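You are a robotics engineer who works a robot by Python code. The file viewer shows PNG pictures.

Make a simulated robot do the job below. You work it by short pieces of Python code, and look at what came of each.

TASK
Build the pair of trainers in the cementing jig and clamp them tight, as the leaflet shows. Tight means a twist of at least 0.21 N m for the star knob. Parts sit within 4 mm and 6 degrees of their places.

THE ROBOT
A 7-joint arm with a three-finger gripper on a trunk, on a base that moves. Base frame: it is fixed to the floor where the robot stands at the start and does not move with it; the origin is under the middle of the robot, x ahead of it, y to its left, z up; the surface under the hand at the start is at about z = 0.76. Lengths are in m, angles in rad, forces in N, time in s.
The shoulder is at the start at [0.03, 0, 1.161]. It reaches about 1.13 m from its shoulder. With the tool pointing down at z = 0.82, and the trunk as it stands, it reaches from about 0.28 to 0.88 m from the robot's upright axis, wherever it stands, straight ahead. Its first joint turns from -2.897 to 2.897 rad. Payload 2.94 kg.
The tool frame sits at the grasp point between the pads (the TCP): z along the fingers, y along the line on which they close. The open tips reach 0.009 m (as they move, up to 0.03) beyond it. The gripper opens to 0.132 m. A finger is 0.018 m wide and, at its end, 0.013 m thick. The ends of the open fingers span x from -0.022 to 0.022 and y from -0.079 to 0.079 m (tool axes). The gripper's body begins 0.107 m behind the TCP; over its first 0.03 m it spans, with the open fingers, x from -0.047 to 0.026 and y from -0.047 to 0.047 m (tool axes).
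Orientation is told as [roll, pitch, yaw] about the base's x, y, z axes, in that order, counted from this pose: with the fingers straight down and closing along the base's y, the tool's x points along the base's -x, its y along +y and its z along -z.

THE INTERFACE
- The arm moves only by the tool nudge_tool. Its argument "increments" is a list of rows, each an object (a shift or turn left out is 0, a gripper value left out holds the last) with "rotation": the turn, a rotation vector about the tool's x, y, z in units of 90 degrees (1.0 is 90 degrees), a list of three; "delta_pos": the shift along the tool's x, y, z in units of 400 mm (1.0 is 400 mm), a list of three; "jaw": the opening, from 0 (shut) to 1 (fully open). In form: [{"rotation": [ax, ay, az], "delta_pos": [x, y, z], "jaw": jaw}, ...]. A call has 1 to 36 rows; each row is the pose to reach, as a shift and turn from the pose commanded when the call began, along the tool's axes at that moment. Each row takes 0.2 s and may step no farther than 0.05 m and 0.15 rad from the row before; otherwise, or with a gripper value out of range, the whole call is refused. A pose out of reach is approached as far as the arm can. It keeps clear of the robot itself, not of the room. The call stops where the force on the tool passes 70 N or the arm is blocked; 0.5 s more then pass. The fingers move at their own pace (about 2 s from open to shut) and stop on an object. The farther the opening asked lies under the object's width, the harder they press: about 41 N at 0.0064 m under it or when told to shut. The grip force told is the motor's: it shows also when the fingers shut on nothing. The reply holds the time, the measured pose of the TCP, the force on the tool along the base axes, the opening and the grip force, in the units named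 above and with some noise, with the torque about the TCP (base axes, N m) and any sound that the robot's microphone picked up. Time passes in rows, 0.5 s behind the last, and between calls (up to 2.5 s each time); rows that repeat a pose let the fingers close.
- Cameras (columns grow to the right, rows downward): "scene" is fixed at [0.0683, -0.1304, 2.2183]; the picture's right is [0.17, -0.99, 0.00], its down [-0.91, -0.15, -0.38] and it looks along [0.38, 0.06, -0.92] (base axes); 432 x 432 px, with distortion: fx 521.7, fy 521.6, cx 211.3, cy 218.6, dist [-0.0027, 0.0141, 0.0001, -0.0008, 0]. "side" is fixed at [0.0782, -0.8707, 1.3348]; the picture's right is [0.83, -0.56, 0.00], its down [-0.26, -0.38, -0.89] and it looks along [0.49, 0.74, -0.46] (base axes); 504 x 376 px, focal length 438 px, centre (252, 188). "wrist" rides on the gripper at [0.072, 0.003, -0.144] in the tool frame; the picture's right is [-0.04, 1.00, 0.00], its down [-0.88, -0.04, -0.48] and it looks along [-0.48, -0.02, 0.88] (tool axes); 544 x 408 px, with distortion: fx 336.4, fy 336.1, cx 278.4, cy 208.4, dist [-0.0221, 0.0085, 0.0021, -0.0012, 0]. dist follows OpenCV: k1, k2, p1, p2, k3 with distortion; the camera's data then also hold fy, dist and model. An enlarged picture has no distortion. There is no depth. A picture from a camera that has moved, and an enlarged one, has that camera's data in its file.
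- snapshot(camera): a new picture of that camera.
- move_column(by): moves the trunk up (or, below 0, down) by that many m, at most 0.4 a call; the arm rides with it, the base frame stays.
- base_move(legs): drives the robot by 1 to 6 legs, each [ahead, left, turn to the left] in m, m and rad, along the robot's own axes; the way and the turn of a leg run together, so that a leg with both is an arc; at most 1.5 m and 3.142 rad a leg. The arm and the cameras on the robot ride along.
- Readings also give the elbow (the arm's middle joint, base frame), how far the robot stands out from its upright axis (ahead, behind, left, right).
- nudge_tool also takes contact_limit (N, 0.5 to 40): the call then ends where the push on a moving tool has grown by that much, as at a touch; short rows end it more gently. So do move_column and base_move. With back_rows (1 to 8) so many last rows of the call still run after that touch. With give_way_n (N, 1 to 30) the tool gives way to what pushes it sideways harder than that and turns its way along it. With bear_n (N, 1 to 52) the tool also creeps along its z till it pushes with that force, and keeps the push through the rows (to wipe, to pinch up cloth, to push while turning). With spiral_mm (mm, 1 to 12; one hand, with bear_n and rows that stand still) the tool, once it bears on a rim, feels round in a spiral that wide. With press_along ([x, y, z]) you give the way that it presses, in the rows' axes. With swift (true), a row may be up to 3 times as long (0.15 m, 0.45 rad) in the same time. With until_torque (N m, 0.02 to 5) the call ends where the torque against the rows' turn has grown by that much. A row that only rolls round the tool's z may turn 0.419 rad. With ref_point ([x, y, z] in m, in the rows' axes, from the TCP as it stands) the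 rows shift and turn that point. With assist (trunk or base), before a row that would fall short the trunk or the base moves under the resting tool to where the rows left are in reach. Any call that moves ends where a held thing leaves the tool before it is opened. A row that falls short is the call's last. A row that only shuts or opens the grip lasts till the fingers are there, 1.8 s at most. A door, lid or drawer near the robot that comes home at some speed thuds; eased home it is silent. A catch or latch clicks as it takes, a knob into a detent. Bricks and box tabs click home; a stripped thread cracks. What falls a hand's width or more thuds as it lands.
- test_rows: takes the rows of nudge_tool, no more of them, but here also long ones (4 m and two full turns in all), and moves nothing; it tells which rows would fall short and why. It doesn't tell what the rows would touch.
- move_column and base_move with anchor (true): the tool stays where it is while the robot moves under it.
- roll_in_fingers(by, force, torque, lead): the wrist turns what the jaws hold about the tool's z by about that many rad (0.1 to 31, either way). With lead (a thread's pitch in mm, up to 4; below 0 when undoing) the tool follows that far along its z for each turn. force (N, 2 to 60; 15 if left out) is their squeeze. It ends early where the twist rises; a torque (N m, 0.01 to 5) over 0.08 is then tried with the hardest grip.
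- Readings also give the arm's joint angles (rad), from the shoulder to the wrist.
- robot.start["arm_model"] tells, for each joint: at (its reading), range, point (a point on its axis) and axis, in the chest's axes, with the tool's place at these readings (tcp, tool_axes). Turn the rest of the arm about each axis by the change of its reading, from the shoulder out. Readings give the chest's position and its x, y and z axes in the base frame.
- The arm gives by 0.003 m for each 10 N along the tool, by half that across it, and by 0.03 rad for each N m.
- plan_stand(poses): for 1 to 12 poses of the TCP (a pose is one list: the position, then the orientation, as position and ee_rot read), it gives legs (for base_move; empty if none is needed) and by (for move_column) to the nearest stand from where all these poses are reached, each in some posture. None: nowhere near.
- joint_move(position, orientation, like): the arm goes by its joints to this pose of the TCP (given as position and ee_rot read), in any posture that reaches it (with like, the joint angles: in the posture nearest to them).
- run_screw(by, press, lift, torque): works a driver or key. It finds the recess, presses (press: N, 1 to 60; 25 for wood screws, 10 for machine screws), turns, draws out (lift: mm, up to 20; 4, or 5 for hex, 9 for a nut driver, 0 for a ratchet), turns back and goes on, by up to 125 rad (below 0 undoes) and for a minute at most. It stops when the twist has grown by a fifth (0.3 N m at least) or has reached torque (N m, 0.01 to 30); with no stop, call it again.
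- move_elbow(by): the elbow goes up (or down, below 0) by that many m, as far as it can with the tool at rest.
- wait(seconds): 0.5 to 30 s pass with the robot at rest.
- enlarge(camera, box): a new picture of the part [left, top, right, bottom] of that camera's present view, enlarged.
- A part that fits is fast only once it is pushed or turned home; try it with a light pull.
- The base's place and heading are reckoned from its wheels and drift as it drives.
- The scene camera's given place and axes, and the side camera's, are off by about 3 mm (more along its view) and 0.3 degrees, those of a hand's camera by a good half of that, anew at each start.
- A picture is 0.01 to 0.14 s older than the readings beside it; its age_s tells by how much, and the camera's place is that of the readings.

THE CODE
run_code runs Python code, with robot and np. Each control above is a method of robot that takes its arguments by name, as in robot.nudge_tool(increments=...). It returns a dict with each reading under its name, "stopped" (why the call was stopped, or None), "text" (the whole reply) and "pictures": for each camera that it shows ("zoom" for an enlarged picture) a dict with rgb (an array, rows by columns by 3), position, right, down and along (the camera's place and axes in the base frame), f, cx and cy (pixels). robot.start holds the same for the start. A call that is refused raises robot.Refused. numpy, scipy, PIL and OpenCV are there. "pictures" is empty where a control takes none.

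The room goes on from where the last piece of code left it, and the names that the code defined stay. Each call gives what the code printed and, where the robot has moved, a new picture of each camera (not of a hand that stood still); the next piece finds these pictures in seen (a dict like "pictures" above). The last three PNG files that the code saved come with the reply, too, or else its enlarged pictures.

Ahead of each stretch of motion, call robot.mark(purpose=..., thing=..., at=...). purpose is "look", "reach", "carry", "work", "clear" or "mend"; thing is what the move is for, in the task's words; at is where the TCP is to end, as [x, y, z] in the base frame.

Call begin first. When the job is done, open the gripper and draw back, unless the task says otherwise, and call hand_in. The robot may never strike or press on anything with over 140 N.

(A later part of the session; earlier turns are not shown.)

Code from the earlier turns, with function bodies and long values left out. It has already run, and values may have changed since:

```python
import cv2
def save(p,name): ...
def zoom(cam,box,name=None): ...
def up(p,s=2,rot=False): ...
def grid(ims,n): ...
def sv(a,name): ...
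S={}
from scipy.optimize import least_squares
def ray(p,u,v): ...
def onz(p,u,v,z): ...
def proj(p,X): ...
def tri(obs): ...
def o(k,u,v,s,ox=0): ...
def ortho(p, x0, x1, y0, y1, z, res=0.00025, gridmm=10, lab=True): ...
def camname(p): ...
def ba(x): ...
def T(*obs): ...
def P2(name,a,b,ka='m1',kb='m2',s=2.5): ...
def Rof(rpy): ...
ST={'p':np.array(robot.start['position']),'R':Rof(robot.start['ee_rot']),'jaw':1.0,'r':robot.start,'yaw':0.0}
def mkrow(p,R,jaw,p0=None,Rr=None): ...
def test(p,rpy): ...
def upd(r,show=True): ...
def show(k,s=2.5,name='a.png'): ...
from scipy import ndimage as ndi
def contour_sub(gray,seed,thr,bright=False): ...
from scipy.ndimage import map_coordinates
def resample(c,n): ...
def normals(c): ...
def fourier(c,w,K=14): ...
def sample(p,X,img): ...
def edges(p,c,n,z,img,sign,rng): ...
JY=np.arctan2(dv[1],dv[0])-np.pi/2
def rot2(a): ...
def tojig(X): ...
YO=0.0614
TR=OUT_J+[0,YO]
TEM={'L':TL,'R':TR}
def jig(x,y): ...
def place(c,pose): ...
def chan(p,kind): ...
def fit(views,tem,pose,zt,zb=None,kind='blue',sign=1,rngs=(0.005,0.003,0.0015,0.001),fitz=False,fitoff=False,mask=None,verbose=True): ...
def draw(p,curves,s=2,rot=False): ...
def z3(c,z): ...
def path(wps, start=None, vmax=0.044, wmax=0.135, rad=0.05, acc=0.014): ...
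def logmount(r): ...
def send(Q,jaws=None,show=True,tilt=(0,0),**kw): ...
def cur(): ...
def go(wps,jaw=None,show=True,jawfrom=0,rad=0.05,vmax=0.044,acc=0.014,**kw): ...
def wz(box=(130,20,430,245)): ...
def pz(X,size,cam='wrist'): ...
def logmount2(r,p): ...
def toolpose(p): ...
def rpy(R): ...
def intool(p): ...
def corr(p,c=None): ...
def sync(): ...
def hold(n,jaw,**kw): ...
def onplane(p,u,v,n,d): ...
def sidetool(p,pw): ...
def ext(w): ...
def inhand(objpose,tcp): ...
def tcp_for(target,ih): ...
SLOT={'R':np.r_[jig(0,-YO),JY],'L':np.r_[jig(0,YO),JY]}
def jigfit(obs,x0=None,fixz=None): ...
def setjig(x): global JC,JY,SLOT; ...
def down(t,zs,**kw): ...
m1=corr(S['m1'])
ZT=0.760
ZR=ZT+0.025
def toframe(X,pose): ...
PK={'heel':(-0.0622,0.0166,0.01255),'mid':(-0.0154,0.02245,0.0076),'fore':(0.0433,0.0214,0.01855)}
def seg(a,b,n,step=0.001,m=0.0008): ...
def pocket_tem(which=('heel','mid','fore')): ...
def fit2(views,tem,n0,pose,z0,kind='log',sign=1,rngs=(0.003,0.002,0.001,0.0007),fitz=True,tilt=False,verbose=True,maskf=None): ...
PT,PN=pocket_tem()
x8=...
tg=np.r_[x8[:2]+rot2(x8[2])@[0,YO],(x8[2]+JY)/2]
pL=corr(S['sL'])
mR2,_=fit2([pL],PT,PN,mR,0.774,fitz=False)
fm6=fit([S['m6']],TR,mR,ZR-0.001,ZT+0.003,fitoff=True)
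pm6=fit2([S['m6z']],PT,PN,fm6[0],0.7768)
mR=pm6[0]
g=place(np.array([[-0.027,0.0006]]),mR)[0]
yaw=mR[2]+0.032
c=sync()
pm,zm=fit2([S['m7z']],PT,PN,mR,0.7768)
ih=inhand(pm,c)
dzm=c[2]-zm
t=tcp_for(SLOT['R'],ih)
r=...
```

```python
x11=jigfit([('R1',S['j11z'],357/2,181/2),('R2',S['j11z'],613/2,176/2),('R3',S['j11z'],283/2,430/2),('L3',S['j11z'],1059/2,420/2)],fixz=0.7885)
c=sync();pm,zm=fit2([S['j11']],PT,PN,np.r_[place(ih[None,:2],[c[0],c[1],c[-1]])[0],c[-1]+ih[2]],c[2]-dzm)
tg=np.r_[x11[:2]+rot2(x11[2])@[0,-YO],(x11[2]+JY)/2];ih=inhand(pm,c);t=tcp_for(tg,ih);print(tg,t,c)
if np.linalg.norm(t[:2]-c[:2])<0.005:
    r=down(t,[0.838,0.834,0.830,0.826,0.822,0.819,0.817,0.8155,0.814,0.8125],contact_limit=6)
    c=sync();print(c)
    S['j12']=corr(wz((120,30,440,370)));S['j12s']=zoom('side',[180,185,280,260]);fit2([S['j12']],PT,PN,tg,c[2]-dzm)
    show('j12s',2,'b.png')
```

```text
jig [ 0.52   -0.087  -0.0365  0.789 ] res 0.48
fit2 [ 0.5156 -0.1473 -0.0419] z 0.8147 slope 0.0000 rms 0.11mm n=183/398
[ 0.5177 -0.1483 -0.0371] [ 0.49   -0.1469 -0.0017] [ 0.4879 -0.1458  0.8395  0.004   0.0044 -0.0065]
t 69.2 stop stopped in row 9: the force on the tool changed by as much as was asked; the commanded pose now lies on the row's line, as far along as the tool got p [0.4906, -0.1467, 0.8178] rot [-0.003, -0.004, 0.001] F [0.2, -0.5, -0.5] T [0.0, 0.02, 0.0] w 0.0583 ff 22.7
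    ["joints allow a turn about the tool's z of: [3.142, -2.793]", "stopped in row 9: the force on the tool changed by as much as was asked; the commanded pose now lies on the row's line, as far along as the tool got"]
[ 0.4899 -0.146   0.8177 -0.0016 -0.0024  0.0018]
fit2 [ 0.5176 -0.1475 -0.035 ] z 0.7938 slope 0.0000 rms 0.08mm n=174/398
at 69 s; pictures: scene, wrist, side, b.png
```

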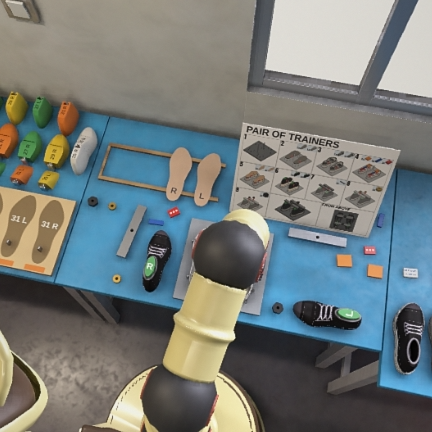

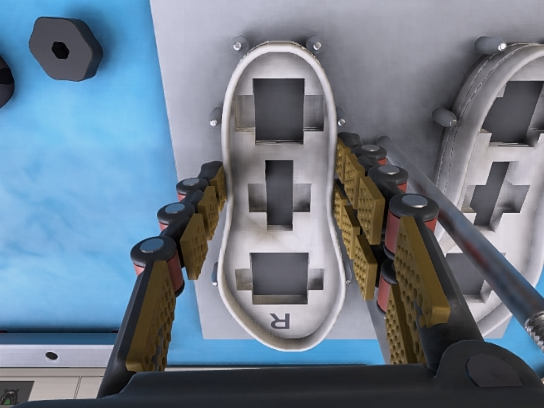

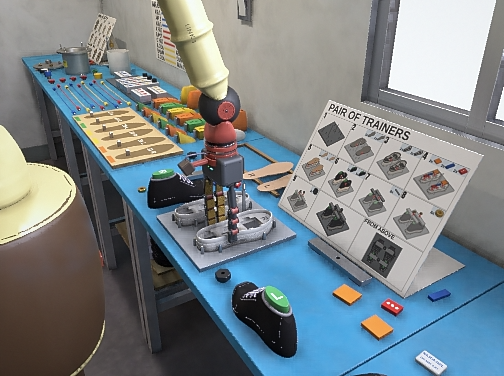

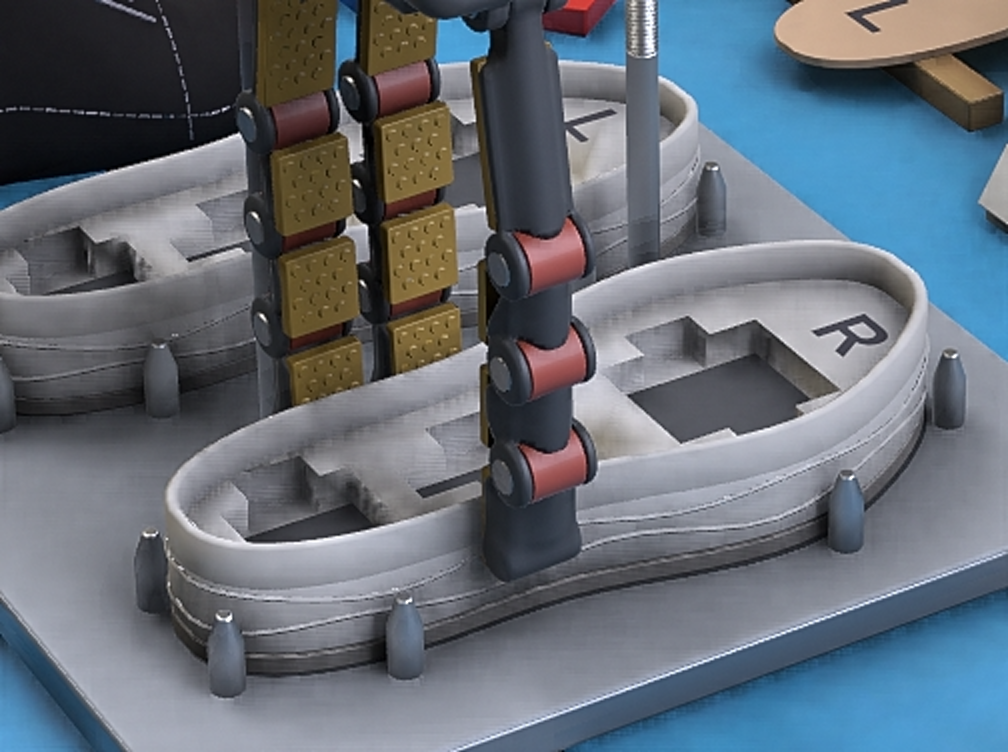

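```python
from scipy.spatial import ConvexHull
def boxpts(x):
    cx,cy,yaw,l,w,zt,h=x
    c=place(np.array([[1,1],[1,-1],[-1,-1],[-1,1]])*[l/2,w/2],[cx,cy,yaw])
    return np.vstack([z3(c,zt),z3(c,zt-h)])
def colimg(p,col):
    a=p['rgb'].astype(float);r,g,b=a[...,0],a[...,1],a[...,2];s=a.sum(2)+30
    return {'orange':300*(r-b)/s,'red':300*(r-(g+b)/2)/s,'blue':300*(b-g)/s}[col]
def boxfit(views,x0,col,free=(0,1,2,3,4),rngs=(0.004,0.002,0.001,0.0007),verbose=True,top_only=False):
    x=np.array(x0,float);free=list(free);imgs=[colimg(p,col) for p in views]
    for rng in rngs:
        OB=[]
        for p,img in zip(views,imgs):
            uv=proj(p,boxpts(x));h=ConvexHull(uv).vertices;ctr=uv.mean(0)
            sc=p['f']/np.linalg.norm(p['position']-[x[0],x[1],x[5]]);d=np.linspace(-rng,rng,61)*sc
            for i,j in zip(h,np.roll(h,-1)):
                L=np.linalg.norm(uv[j]-uv[i])
                if L<sc*0.003: continue
                t=np.linspace(0.12,0.88,max(3,int(L/sc/0.001)));q=uv[i]+(uv[j]-uv[i])*t[:,None];n=np.array([uv[j,1]-uv[i,1],uv[i,0]-uv[j,0]])/L
                if n@(uv[i]-ctr)<0:n=-n
                P=q[:,None,:]+n*d[None,:,None]-0.5;v=map_coordinates(img,[P[...,1],P[...,0]],order=1,mode='nearest')
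                gr=-np.gradient(ndi.gaussian_filter1d(v,2,axis=1),axis=1);k=np.clip(gr.argmax(1),1,59);ar=np.arange(len(t));a,b,cc=gr[ar,k-1],gr[ar,k],gr[ar,k+1]
                sub=np.clip(0.5*(a-cc)/np.where(np.abs(a-2*b+cc)>1e-9,a-2*b+cc,1),-1,1)
                OB.append((p,i,j,q+n*(d[k]+sub*(d[1]-d[0]))[:,None],np.maximum(b,0),sc))
        wm=np.percentile(np.concatenate([ob[4] for ob in OB]),50)
        def f(y):
            xx=x.copy();xx[free]=y;B=boxpts(xx);r=[]
            for p,i,j,q,w,sc in OB:
                a,b=proj(p,B[[i,j]]);n=np.array([b[1]-a[1],a[0]-b[0]]);n/=np.linalg.norm(n);r.append((q-a)@n/sc*np.clip(w/wm,0,1)**2*1000)
            return np.concatenate(r)
        s=least_squares(f,x[free],loss='cauchy',f_scale=rng*1000/6,x_scale=0.001);x[free]=s.x
    if verbose: print(col,x,'med res %.2f mm'%np.median(np.abs(s.fun)))
    return x
def drawbox(p,x,s=2):
    im=up(p,s).copy();uv=proj(p,boxpts(x))*s-0.5
    for i,j in[(0,1),(1,2),(2,3),(3,0),(4,5),(5,6),(6,7),(7,4),(0,4),(1,5),(2,6),(3,7)]: cv2.line(im,tuple((uv[i]*8).round().astype(int).tolist()),tuple((uv[j]*8).round().astype(int).tolist()),(255,255,255) if j<4 else (0,255,0),1,cv2.LINE_AA,3)
    return im
INS={'o1':('orange',[0.5945,-0.427,-np.pi/2+0.12,0.042,0.035,0.765,0.0065]),'o2':('orange',[0.579,-0.514,-np.pi/2,0.042,0.035,0.765,0.0065]),
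'r1':('red',[0.640,-0.499,-np.pi/2,0.031,0.023,0.766,0.008]),'r2':('red',[0.663,0.094,-1.0,0.031,0.023,0.765,0.008]),
'b1':('blue',[0.741,-0.524,0.0,0.043,0.013,0.765,0.0065]),'b2':('blue',[0.622,0.139,-np.pi/2,0.043,0.013,0.764,0.0065])}
IV={};ims=[]
for k,(col,x0) in INS.items():
    X=[x0[0],x0[1],0.764];IV[k]=[pz(X,50,'scene'),pz(X,60,'side')]
    x=boxfit(IV[k][:1],x0,col,free=(0,1,2),verbose=False);x=boxfit(IV[k],x,col,free=(0,1,2,3,4,5,6));INS[k]=(col,x)
    ims.append(np.hstack([drawbox(IV[k][0],x,1)[28:404],drawbox(IV[k][1],x,1)]))
sv(grid(ims,2),'a.png')
```

```text
orange [ 0.5957 -0.4272 -1.4337  0.042   0.0359  0.7657  0.0079] med res 0.04 mm
orange [ 0.5788 -0.5175 -1.5855  0.0419  0.0359  0.7658  0.0079] med res 0.07 mm
red [ 0.6417 -0.4987 -1.425   0.0315  0.0207  0.7665  0.0111] med res 0.05 mm
red [ 0.6631  0.0934 -0.9363  0.0314  0.0229  0.7666  0.01  ] med res 0.03 mm
blue [ 0.7424 -0.5266 -0.1711  0.0435  0.0131  0.7649  0.0075] med res 0.06 mm
blue [ 0.6221  0.1393 -1.5607  0.0438  0.0133  0.7647  0.0079] med res 0.03 mm
at 69 s; pictures: a.png
```

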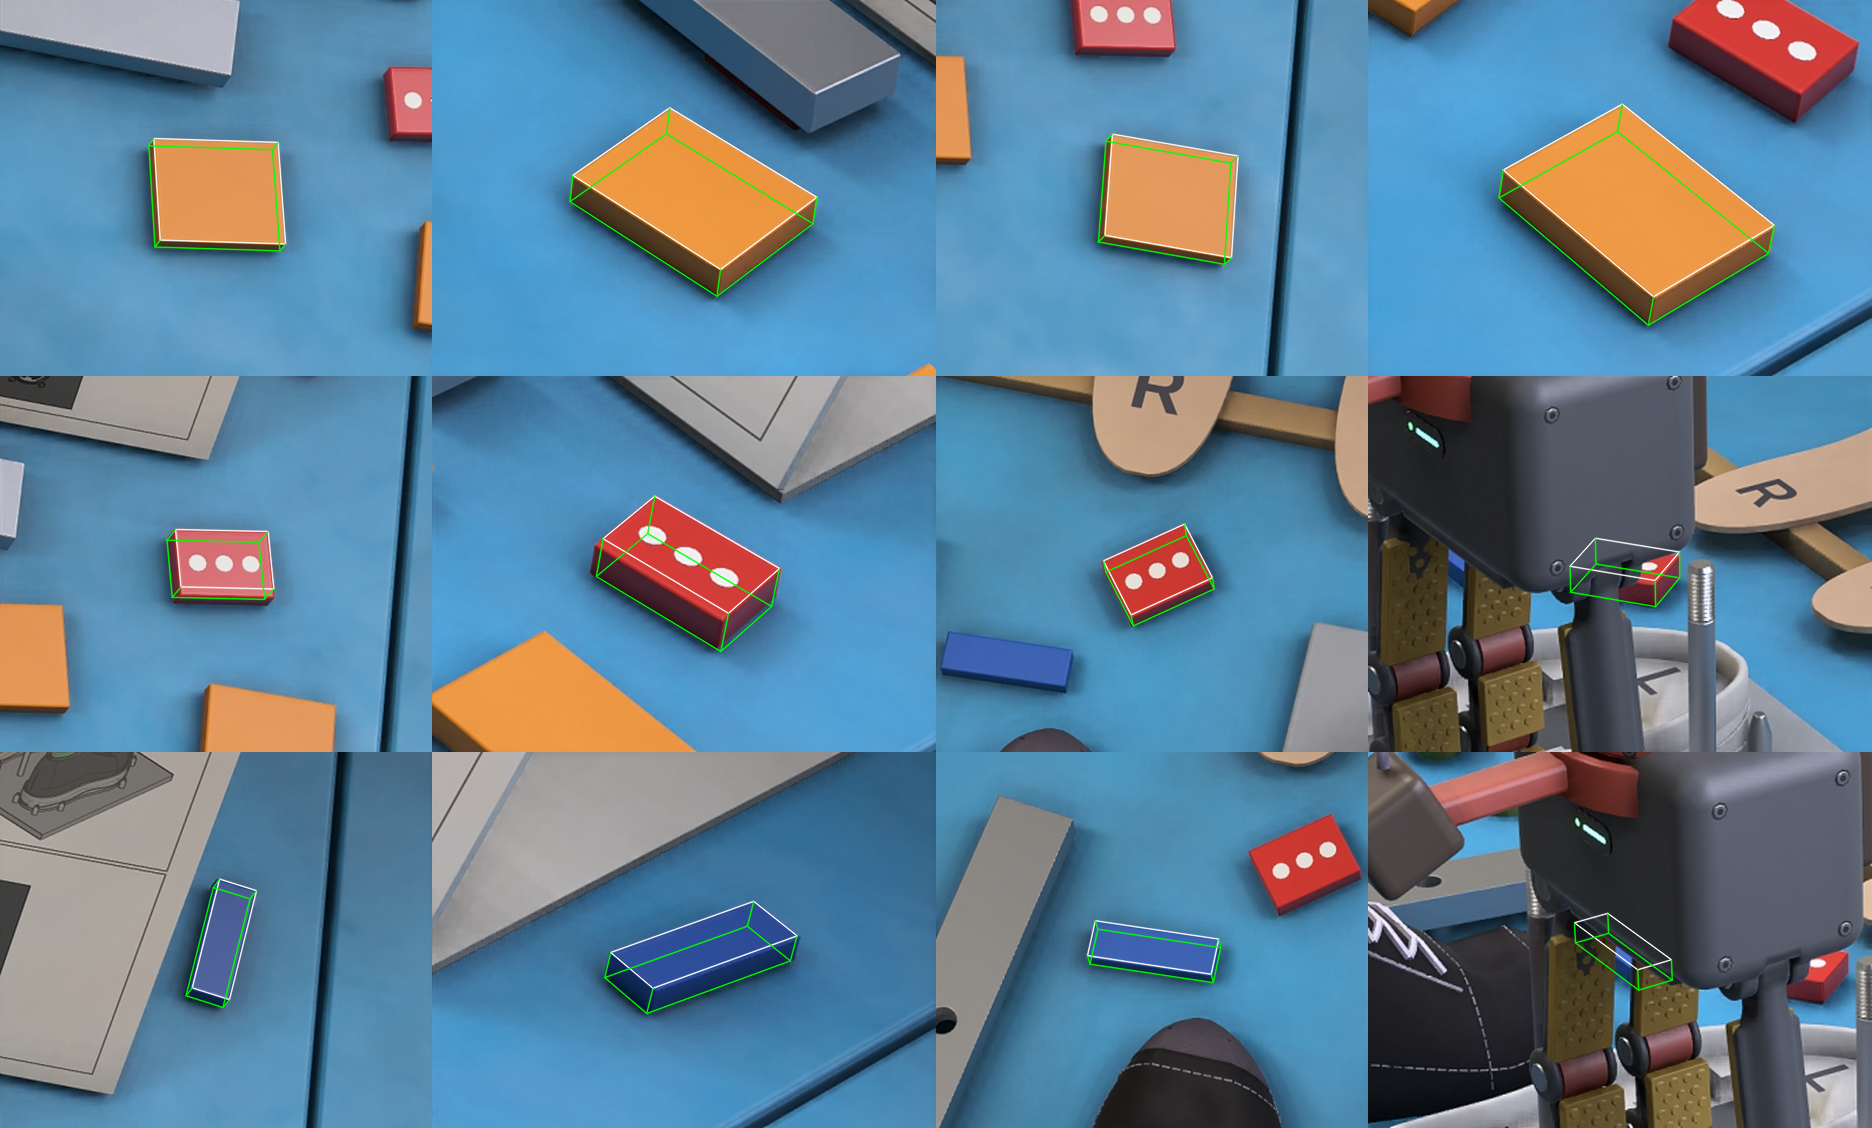

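```python
def ortho_frame(p,pose,z,x0=-0.1,x1=0.11,y0=-0.05,y1=0.05,res=0.00015):
    xs=np.arange(x0,x1,res)+res/2;ys=np.arange(y1,y0,-res)-res/2
    G=np.stack(np.meshgrid(xs,ys),-1);X=np.concatenate([G@rot2(pose[2]).T+pose[:2],np.full(G.shape[:2]+(1,),z)],-1)
    uv=(proj(p,X)-0.5).astype(np.float32);im=cv2.remap(p['rgb'],uv[...,0],uv[...,1],cv2.INTER_CUBIC).copy()
    def px(c): return (np.stack([(c[:,0]-x0)/res,(y1-c[:,1])/res],1)-0.5)
    return im,px
def dots(im,P,col):
    for q in P: cv2.circle(im,(int(round(q[0])),int(round(q[1]))),1,col,-1)
def rect(im,px,x0,x1,y0,y1,col):
    cv2.polylines(im,[px(np.array([[x0,y0],[x1,y0],[x1,y1],[x0,y1]])).round().astype(np.int32)],True,col,1)
pj,zj=fit2([S['j12']],PT,PN,SLOT['R'],0.7938)
ims=[]
for zz in(zj+0.0085,zj):
    im,px=ortho_frame(S['j12'],pj,zz);dots(im,px(TR),(255,0,0));dots(im,px(TR-normals(TR)*0.004),(0,200,0));ims.append(im)
im=ims[0]
rect(im,px,0.0213,0.0653,0.0179,0.0325,(255,128,0));rect(im,px,0.0343,0.0523,-0.0179,-0.0325,(255,128,0))
rect(im,px,0.0225,0.008,-0.022,0.022,(255,255,0));rect(im,px,0.0641,0.0787,-0.009,0.009,(255,255,0))
rect(im,px,-0.0779,-0.0924,-0.009,0.009,(255,0,255));rect(im,px,-0.0465,-0.032,-0.022,0.022,(255,0,255))
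sv(np.vstack(ims),'a.png')
```

```text
fit2 [ 0.5176 -0.1475 -0.0346] z 0.7938 slope 0.0000 rms 0.09mm n=177/398
at 69 s; pictures: a.png
```

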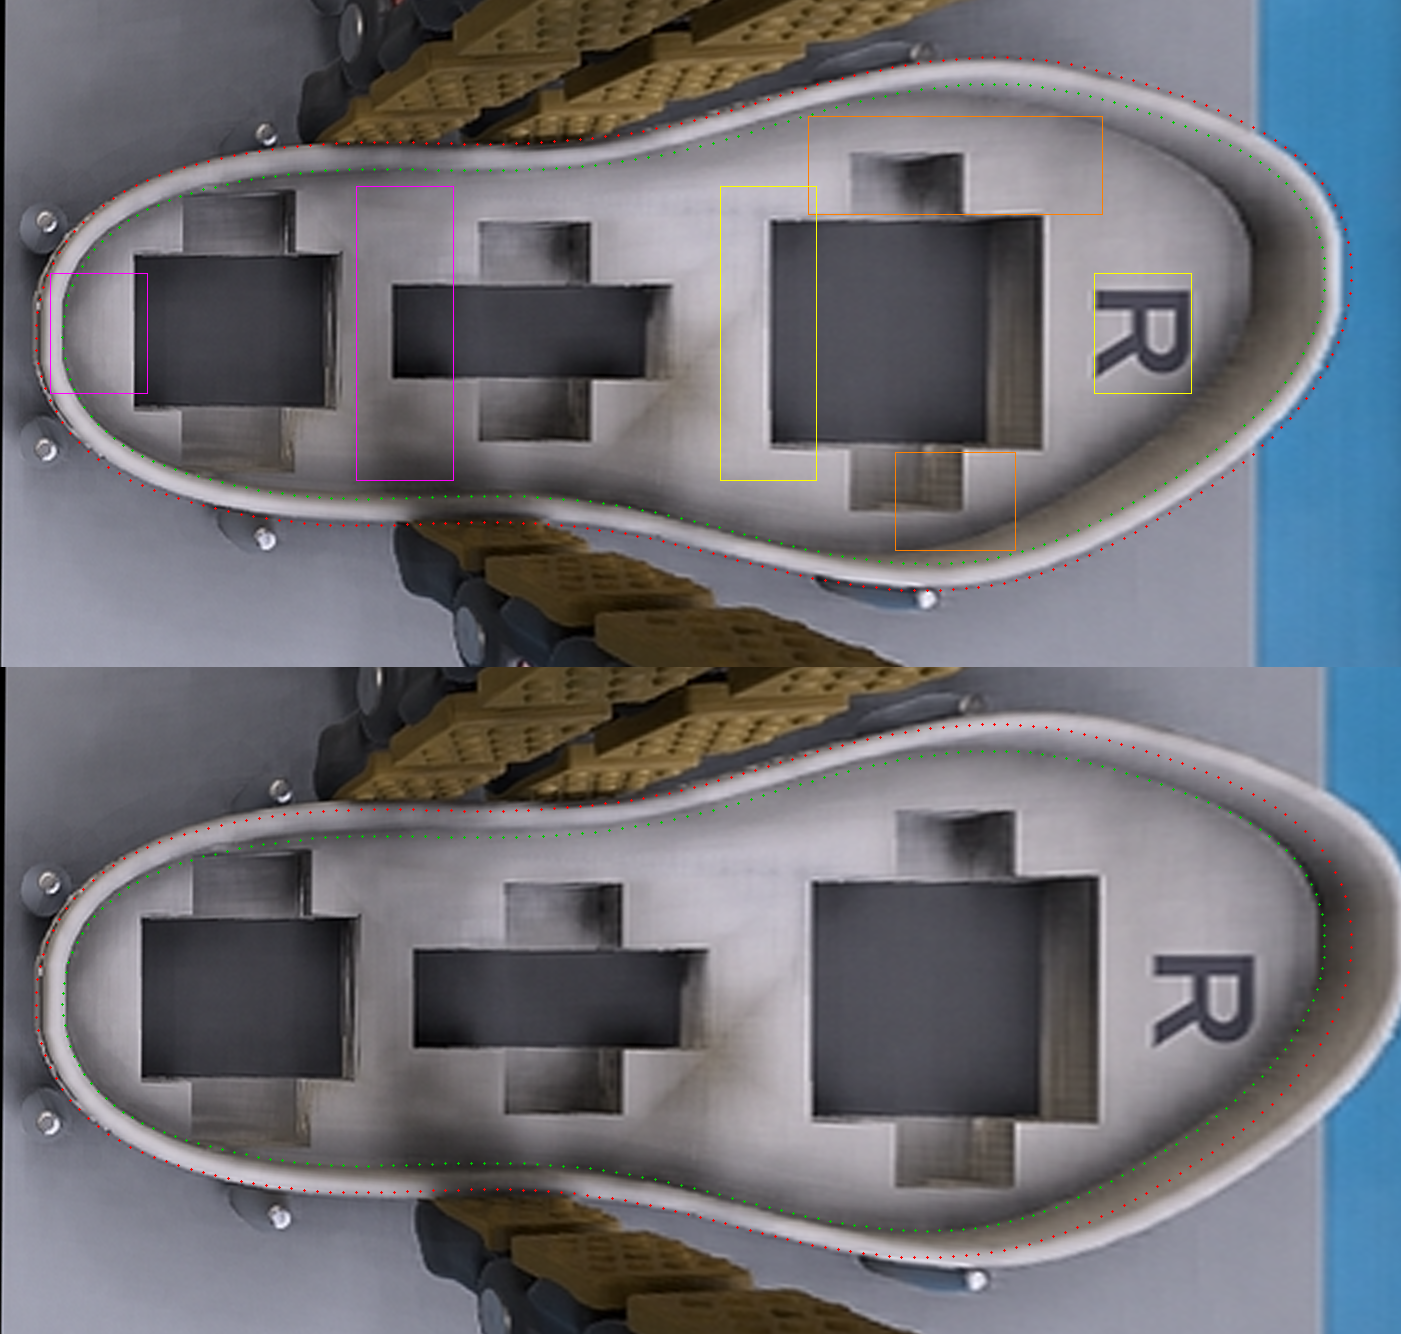

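```python
ZT=0.758
DIM={'orange':(0.0418,0.0357,0.0076),'red':(0.0314,0.0232,0.009),'blue':(0.0435,0.0132,0.0076)}
c=sync()
robot.mark(purpose='clear',thing='right midsole',at=[c[0],c[1],0.88])
hold(2,0.066,show=False)
x=INS['o1'][1].copy();x[1]-=0.0015;yaw=x[2]+np.pi/2
robot.mark(purpose='reach',thing='orange pad',at=[x[0],x[1],0.791])
r=go([(c[0],c[1]-0.002,0.885,c[-1]),(x[0],x[1],0.885,yaw),(x[0],x[1],0.812,yaw)],rad=[0.03,0.05],jaw=0.052,jawfrom=6)
print(sync())
def lookins(x,col,size=130,free=(0,1,2,5),name='a.png'):
    x=np.array(x);x[3:5]=DIM[col][:2];x[6]=DIM[col][2]
    p=pz([x[0],x[1],x[5]],size);x=boxfit([p],x,col,free=(0,1,2),verbose=False);x=boxfit([p],x,col,free=free,rngs=(0.0015,0.001,0.0007))
    if name: sv(drawbox(p,x,2),name)
    return x,p
x[5]=ZT+0.0076
xo,p=lookins(x,'orange');boxfit([p],xo,'orange',free=(0,1,2,3,4),rngs=(0.001,0.0007))
S['j13s']=zoom('side',[150,170,290,275]);show('j13s',2,'b.png')
```

```text
t 73.8 stop None p [0.5957, -0.4299, 0.8126] rot [0.003, 0.003, 0.131] F [0.0, 0.3, 0.3] T [-0.03, 0.01, 0.02] w 0.0523 ff 0.0
    ["joints allow a turn about the tool's z of: [3.665, -2.269]"]
[ 0.5934 -0.4291  0.8106  0.0038  0.0054  0.1311]
orange [ 0.5936 -0.4282 -1.4341  0.0418  0.0357  0.7676  0.0076] med res 0.02 mm
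orange [ 0.5936 -0.4282 -1.4341  0.0418  0.0357  0.7676  0.0076] med res 0.01 mm
at 74 s; pictures: scene, wrist, side, a.png, b.png
```

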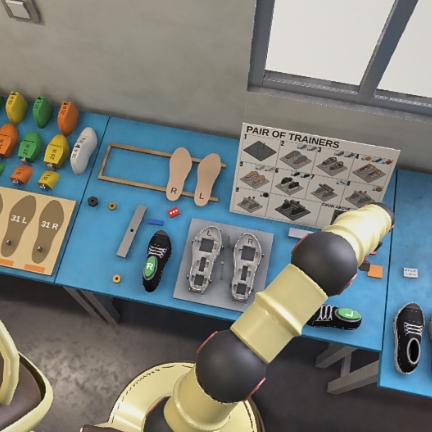

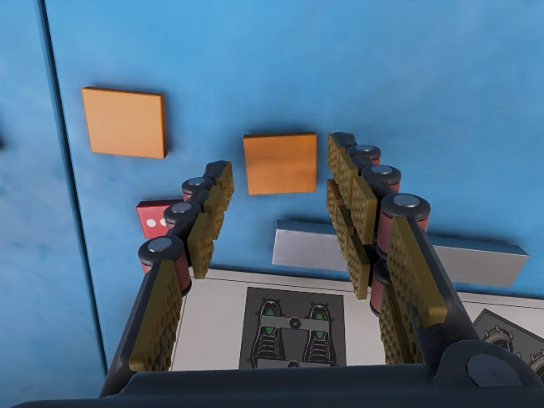

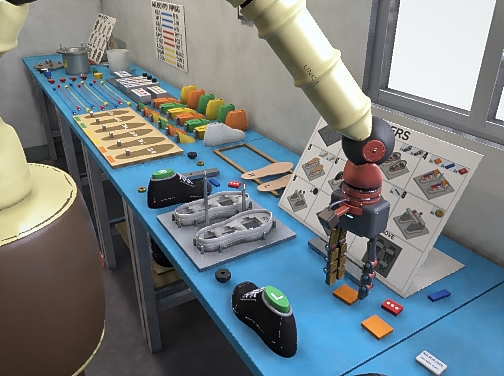

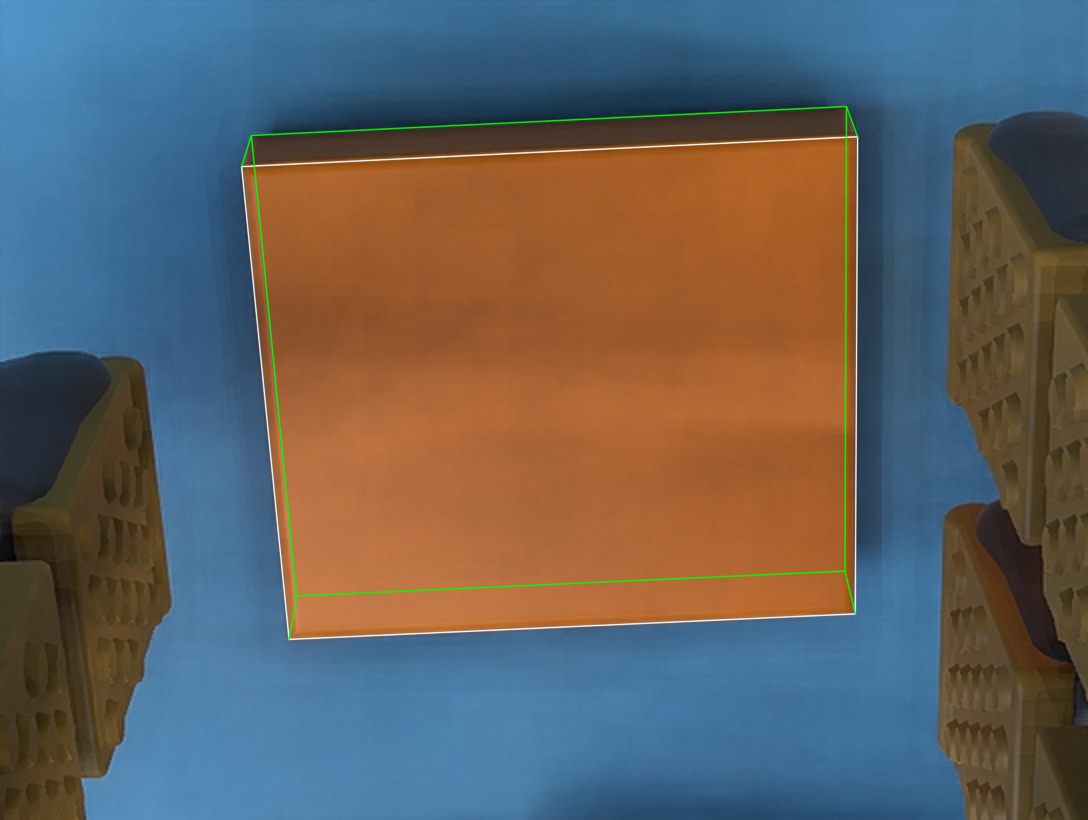

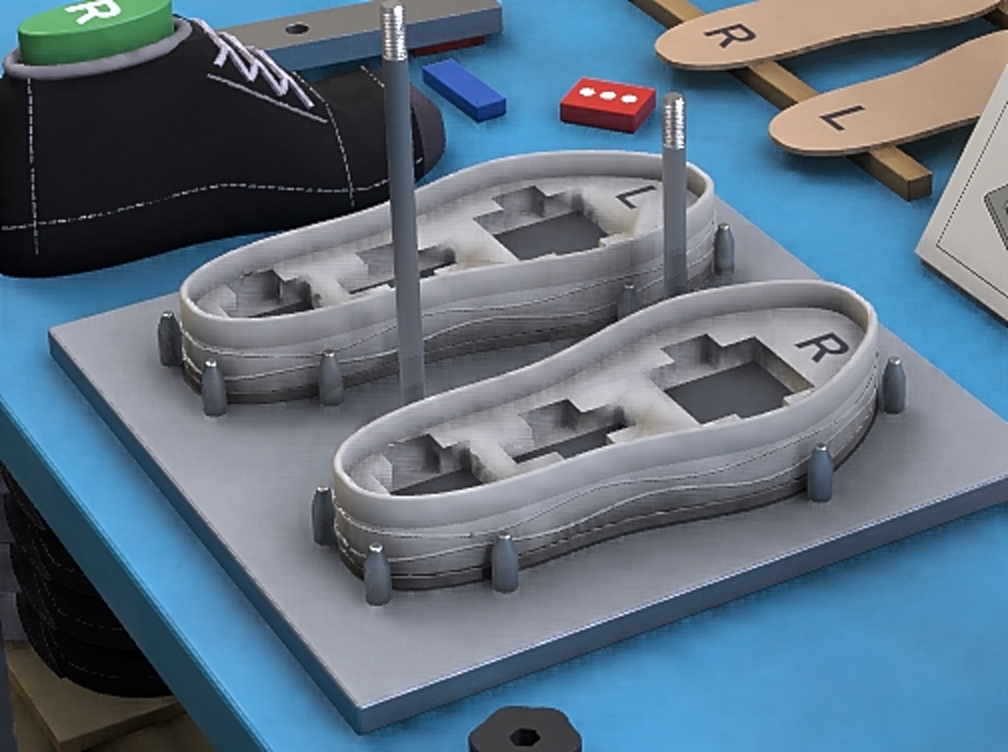

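```python
for pp in(m1,corr(S['wR1'])):
    x=xo.copy();x[5]=0.766;x[0]+=0.001;boxfit([pp],x,'orange',free=(0,1,2,3,4))
x=INS['o2'][1].copy();x[5]=0.766;x[6]=0.0076;boxfit([corr(S['wR1'])],x,'orange',free=(0,1,2,3,4))
c=sync();yaw=xo[2]+np.pi/2
r=go([(xo[0]+0.0004,xo[1],0.7918,yaw)],show=False,jaw=0.049)
r=send(np.array([cur()]*3),0.037)
c=sync();print(c)
xo2,p=lookins(xo,'orange',size=150)
ps=pz([xo[0],xo[1],0.77],84,'side');sv(up(ps,2),'b.png')
```

```text
orange [ 0.5968 -0.4274 -1.4328  0.0422  0.0342  0.766   0.0076] med res 0.05 mm
orange [ 0.5966 -0.4282 -1.4353  0.0413  0.035   0.766   0.0076] med res 0.07 mm
orange [ 0.5794 -0.5179 -1.5862  0.0421  0.0351  0.766   0.0076] med res 0.10 mm
t 76.2 stop None p [0.5976, -0.4289, 0.7935] rot [0.001, -0.008, 0.138] F [0.0, 0.2, -0.7] T [0.04, 0.01, 0.0] w 0.0419 ff 26.2
    ['mean force: [0.02, 0.13, -0.05]', "joints allow a turn about the tool's z of: [3.665, -2.269]"]
[ 0.5953 -0.4286  0.7922  0.0009 -0.0059  0.1389]
orange [ 0.5944 -0.4288 -1.431   0.0418  0.0357  0.7671  0.0076] med res 0.03 mm
at 76 s; pictures: scene, wrist, side, a.png, b.png
```

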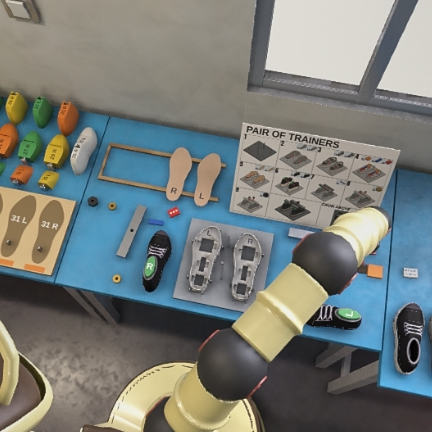

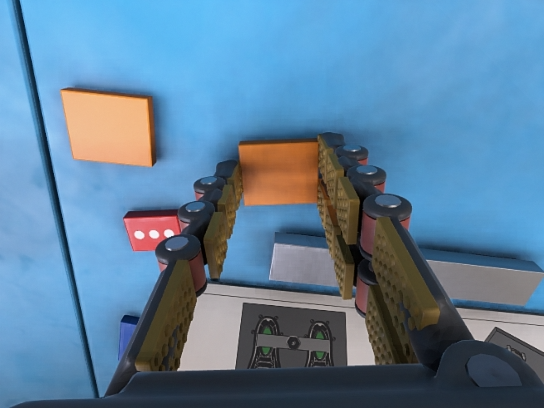

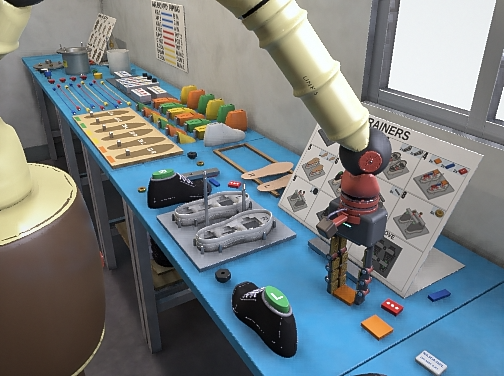

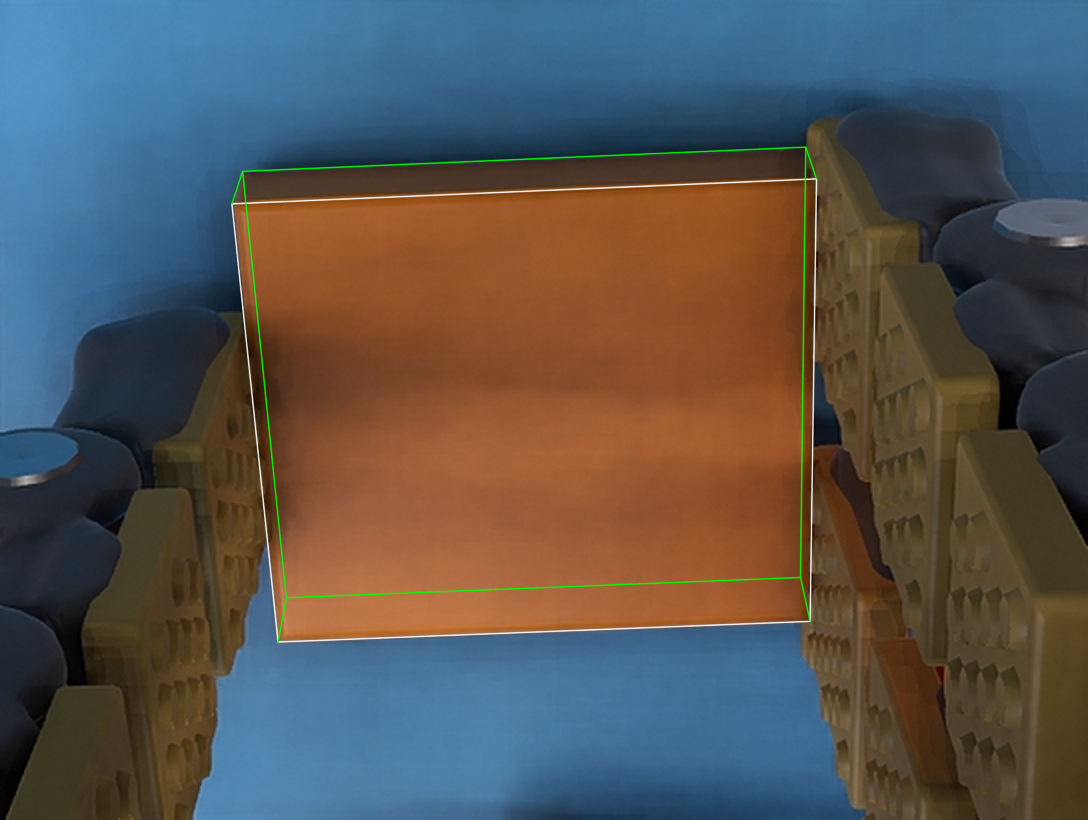

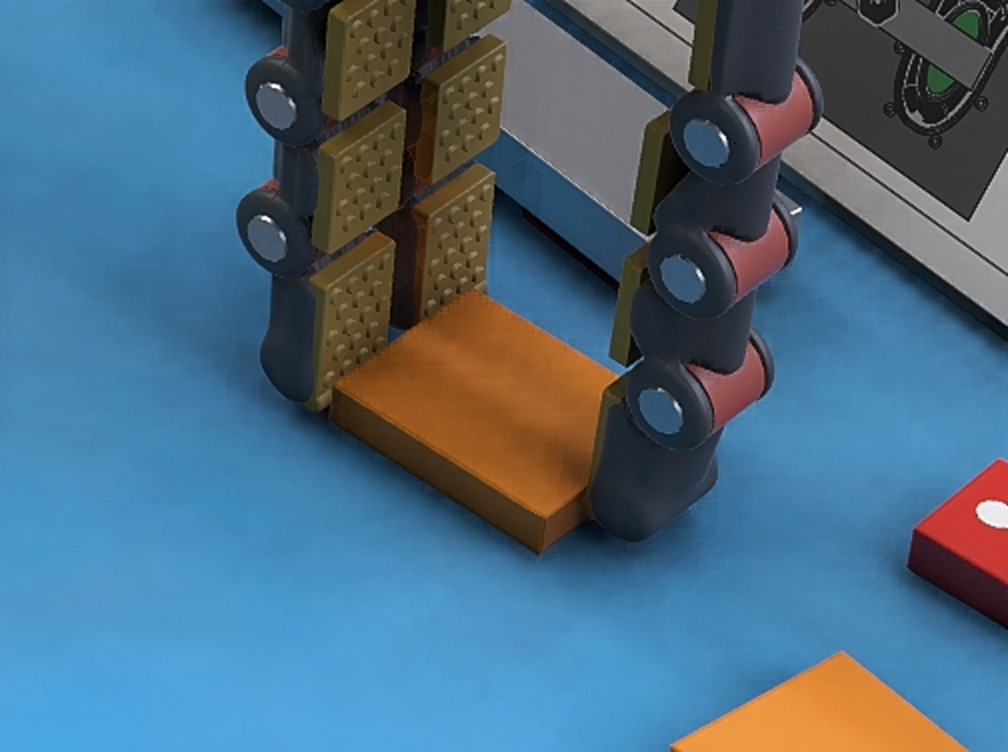

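```python
MID={'R':np.array([0.5180,-0.1478,-0.036]),'L':np.array([0.5232,-0.0258,-0.039])};ZDECK=0.7915
def pocket(side,k,pose=None):
    pose=MID[side] if pose is None else pose
    return np.r_[place(np.array([[PK[k][0],0]]),pose)[0],pose[2]]
def ins_inhand(x,c,a0):
    ih=inhand(x[:3],c);ih[2]=a0+((ih[2]-a0+np.pi/2)%np.pi-np.pi/2);return ih,c[2]-x[5]
c=sync();ih,dzi=ins_inhand(xo2,c,-np.pi/2);t=tcp_for(pocket('R','fore'),ih);print(ih,dzi,t)
robot.mark(purpose='carry',thing='orange pad',at=[t[0],t[1],0.822])
r=go([(c[0],c[1],0.865,c[-1]),(t[0],t[1],0.875,t[2]),(t[0],t[1],0.829,t[2])],rad=[0.04,0.035])
c=sync();print(c)
S['i1']=corr(wz((140,60,544,363)))
x=np.r_[place(ih[None,:2],[c[0],c[1],c[-1]])[0],c[-1]+ih[2],0,0,c[2]-dzi,0]
xi,p=lookins(x,'orange',size=170);S['i1z']=p
show('i1',2,'b.png');ps=pz([t[0],t[1],0.795],84,'side');sv(up(ps,2),'c.png')
```

```text
[-0.0009 -0.0001 -1.5699] 0.02510339831826902 [ 0.5612 -0.1484  1.5339]
t 80.6 stop None p [0.5619, -0.1505, 0.8296] rot [0.003, -0.001, 1.535] F [-0.1, 0.6, 0.3] T [0.0, -0.02, -0.02] w 0.0419 ff 25.8
    ["joints allow a turn about the tool's z of: [4.712, -1.222]"]
[ 0.561  -0.1502  0.8288  0.0036  0.0009  1.5358]
orange [ 0.5609 -0.1517 -0.0364  0.0418  0.0357  0.8045  0.0076] med res 0.07 mm
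at 81 s; pictures: scene, wrist, side, a.png, b.png, c.png
```

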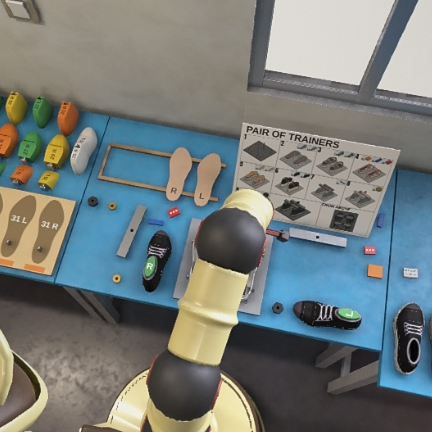

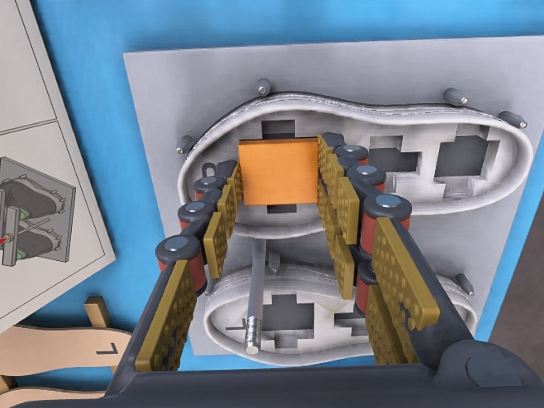

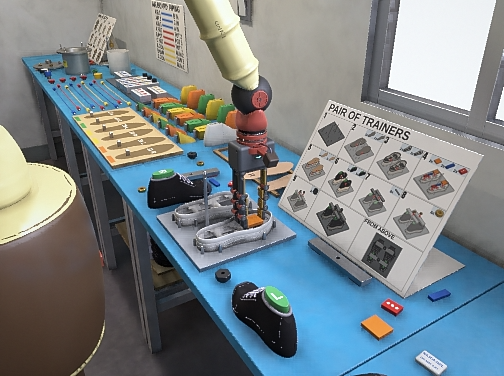

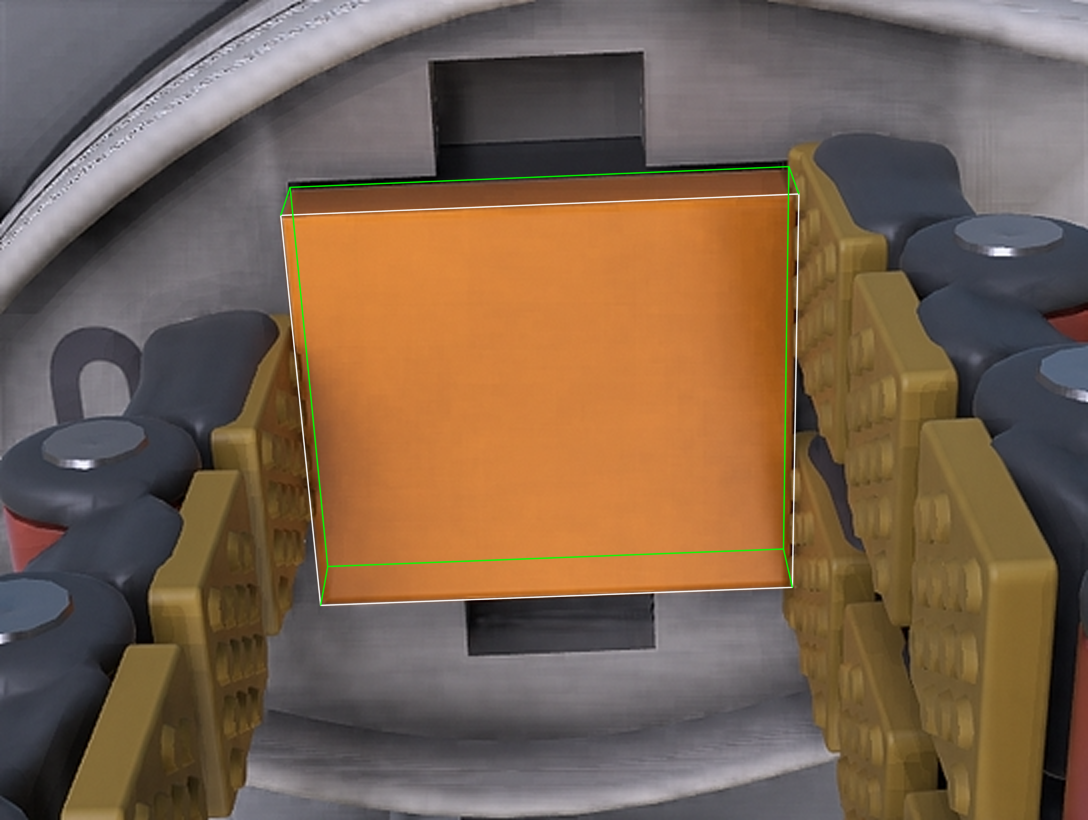

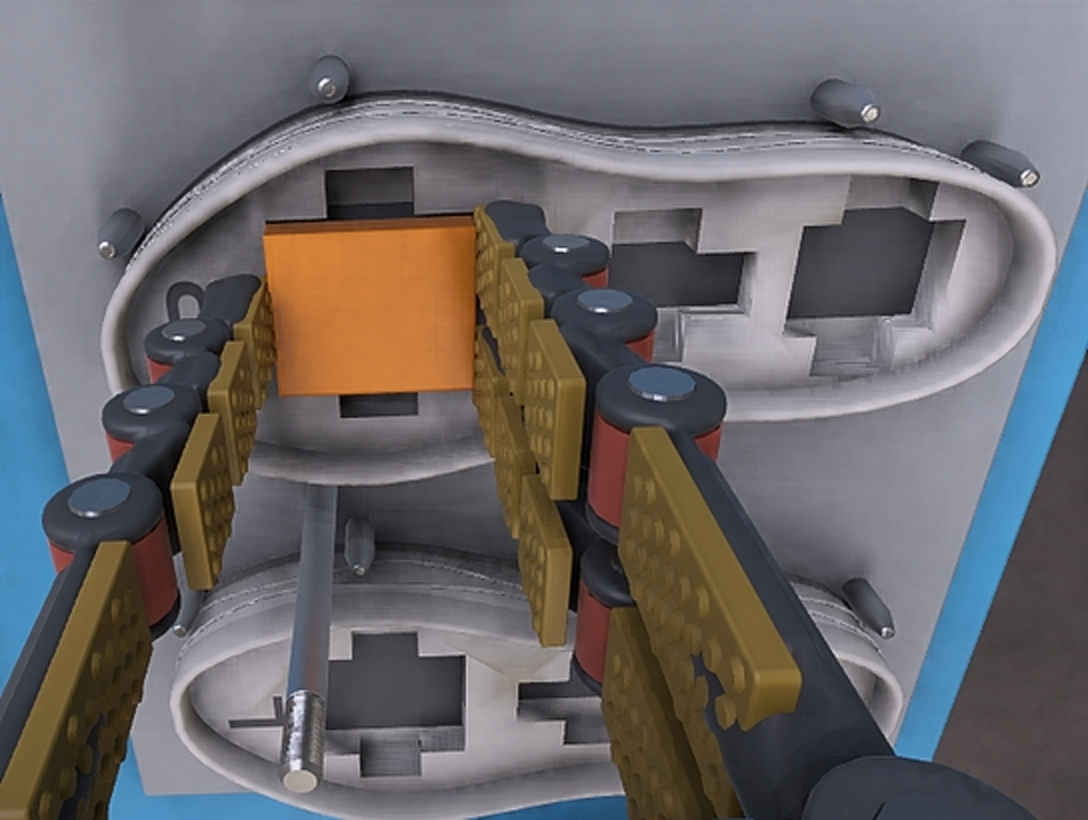

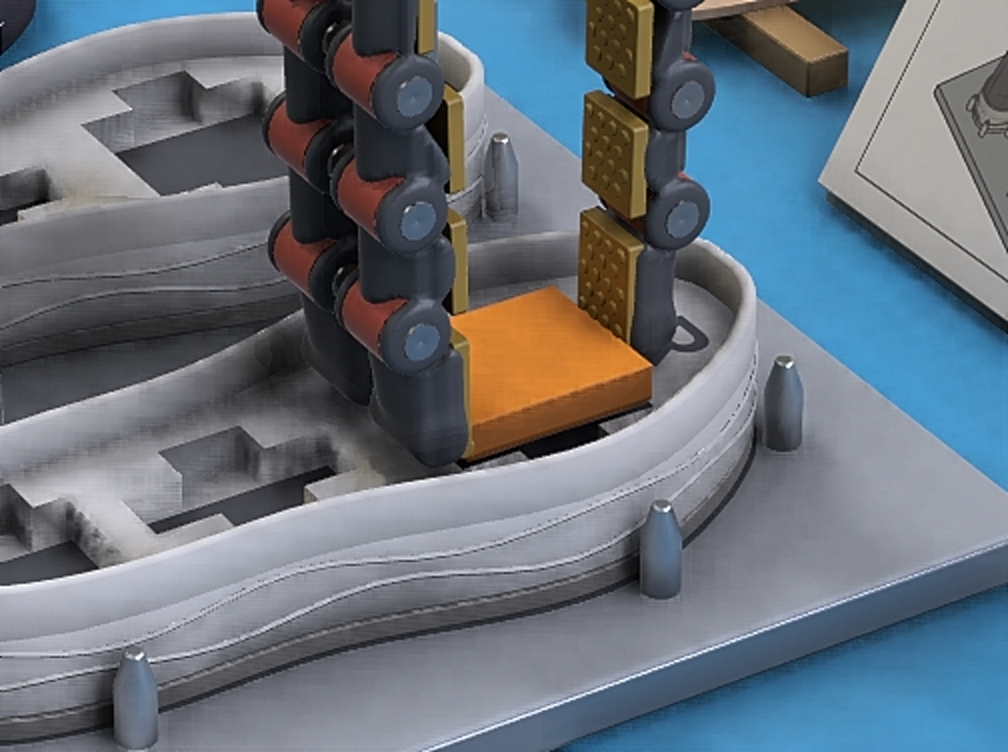

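```python
from matplotlib.path import Path as MPath
```

```text
Traceback (most recent call last):
  File "code48", line 2, in <module>
    from matplotlib.path import Path as MPath
ModuleNotFoundError: No module named 'matplotlib'
at 81 s; pictures: none, as the robot has not moved
```

```python
def inpoly(poly,pts):
    P=(np.asarray(poly)*1e4).astype(np.float32);return np.array([cv2.pointPolygonTest(P,(float(a*1e4),float(b*1e4)),False)>0 for a,b in pts])
def fingerboxes(t,R,w):
    e=ext(w);B=[]
    for (xa,xb),s in(((-0.0225,0.0225),1),((-0.0095,0.0095),-1)):
        for (dx,th,za,zb) in((0.0,0.0135,e+0.0005,e-0.025),(0.003,0.0205,e-0.021,-0.07)):
            B.append(np.array([[x,s*(w/2-0.0003+y),z] for x in(xa-dx,xb+dx) for y in(0,th) for z in(za,zb)])@R.T+t)
    return B
def occl_mask(boxes,side=None,pose=None):
    def mf(p,X):
        uv=proj(p,X);ok=np.ones(len(X),bool);m=0.0008*p['f']/np.linalg.norm(p['position']-X.mean(0))
        for B in boxes:
            q=proj(p,B).astype(np.float32);h=cv2.convexHull(q)
            ok&=np.array([cv2.pointPolygonTest(h,(float(a),float(b)),True)<-m for a,b in uv])
        if side:
            v=p['position']-X;Y=X+v*(0.0095/v[:,2])[:,None];T_=TEM[side]
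            ok&=inpoly(place(T_-normals(T_)*0.0045,pose),Y[:,:2])
        return ok*1.0
    return mf
def fitmid(views,side,boxes,z=ZDECK,fitz=True,verbose=True,which=('heel','mid','fore'),rngs=(0.003,0.002,0.001,0.0007)):
    P,N=pocket_tem(which)
    return fit2(views,P,N,MID[side],z,fitz=fitz,maskf=occl_mask(boxes,side,MID[side]),verbose=verbose,rngs=rngs)
def rel(x,pk): 
    d=toframe(x[:2],pk);return np.r_[d*1000,np.degrees((x[2]-pk[2]+np.pi/2)%np.pi-np.pi/2)]
def measure_ins(side,k,col,x0,wide,sideview=True,zoomsize=170,which=('heel','mid','fore')):
    pw=corr(wz(wide));xi,p=lookins(x0,col,size=zoomsize,name=None)
    w=ST['r']['grip_width'];B=fingerboxes(pw['tcp'],pw['R'],w)+[boxpts(xi)]
    pm,zm=fitmid([pw,p],side,B,which=which);pk=pocket(side,k,pm)
    print('wrist: offset mm/deg',rel(xi,pk),'gap %.1f'%((xi[5]-xi[6]-zm)*1000))
    im=drawbox(p,xi,2);uv=proj(p,z3(place(PT,pm),zm))*2-0.5;dots(im,uv,(0,255,255));sv(im,'a.png')
    out={'pm':pm,'zm':zm,'pk':pk,'x':xi,'p':p,'pw':pw}
    if sideview:
        ps=pz(np.r_[pk[:2],zm+0.003],84,'side');pq,_=fitmid([ps],side,B,z=zm,fitz=False,which=which)
        ps=dict(ps);ps['position']=ps['position']+np.r_[pk[:2]-pocket(side,k,pq)[:2],0]
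        x2=boxfit([p,ps],xi,col,free=(0,1,2,3,4,5),rngs=(0.0015,0.001,0.0007))
        print('both : offset mm/deg',rel(x2,pk),'gap %.1f'%((x2[5]-x2[6]-zm)*1000))
        im=drawbox(ps,x2,2);dots(im,proj(ps,z3(place(PT,pm),zm))*2-0.5,(0,255,255));sv(im,'b.png');out['x2']=x2
    return out
M=measure_ins('R','fore','orange',xi,(140,60,544,363))
```

```text
orange [ 0.5609 -0.1517 -0.0367  0.0418  0.0357  0.8045  0.0076] med res 0.07 mm
fit2 [ 0.5175 -0.1488 -0.0357] z 0.7934 slope 0.0000 rms 0.09mm n=146/796
wrist: offset mm/deg [ 0.2217 -1.3927 -0.0543] gap 3.5
fit2 [ 0.5154 -0.148  -0.0367] z 0.7934 slope 0.0000 rms 0.10mm n=66/398
orange [ 0.561  -0.1509 -0.0338  0.0421  0.0362  0.8027  0.0076] med res 0.06 mm
both : offset mm/deg [ 0.2811 -0.5865  0.1107] gap 1.7
at 81 s; pictures: a.png, b.png
```

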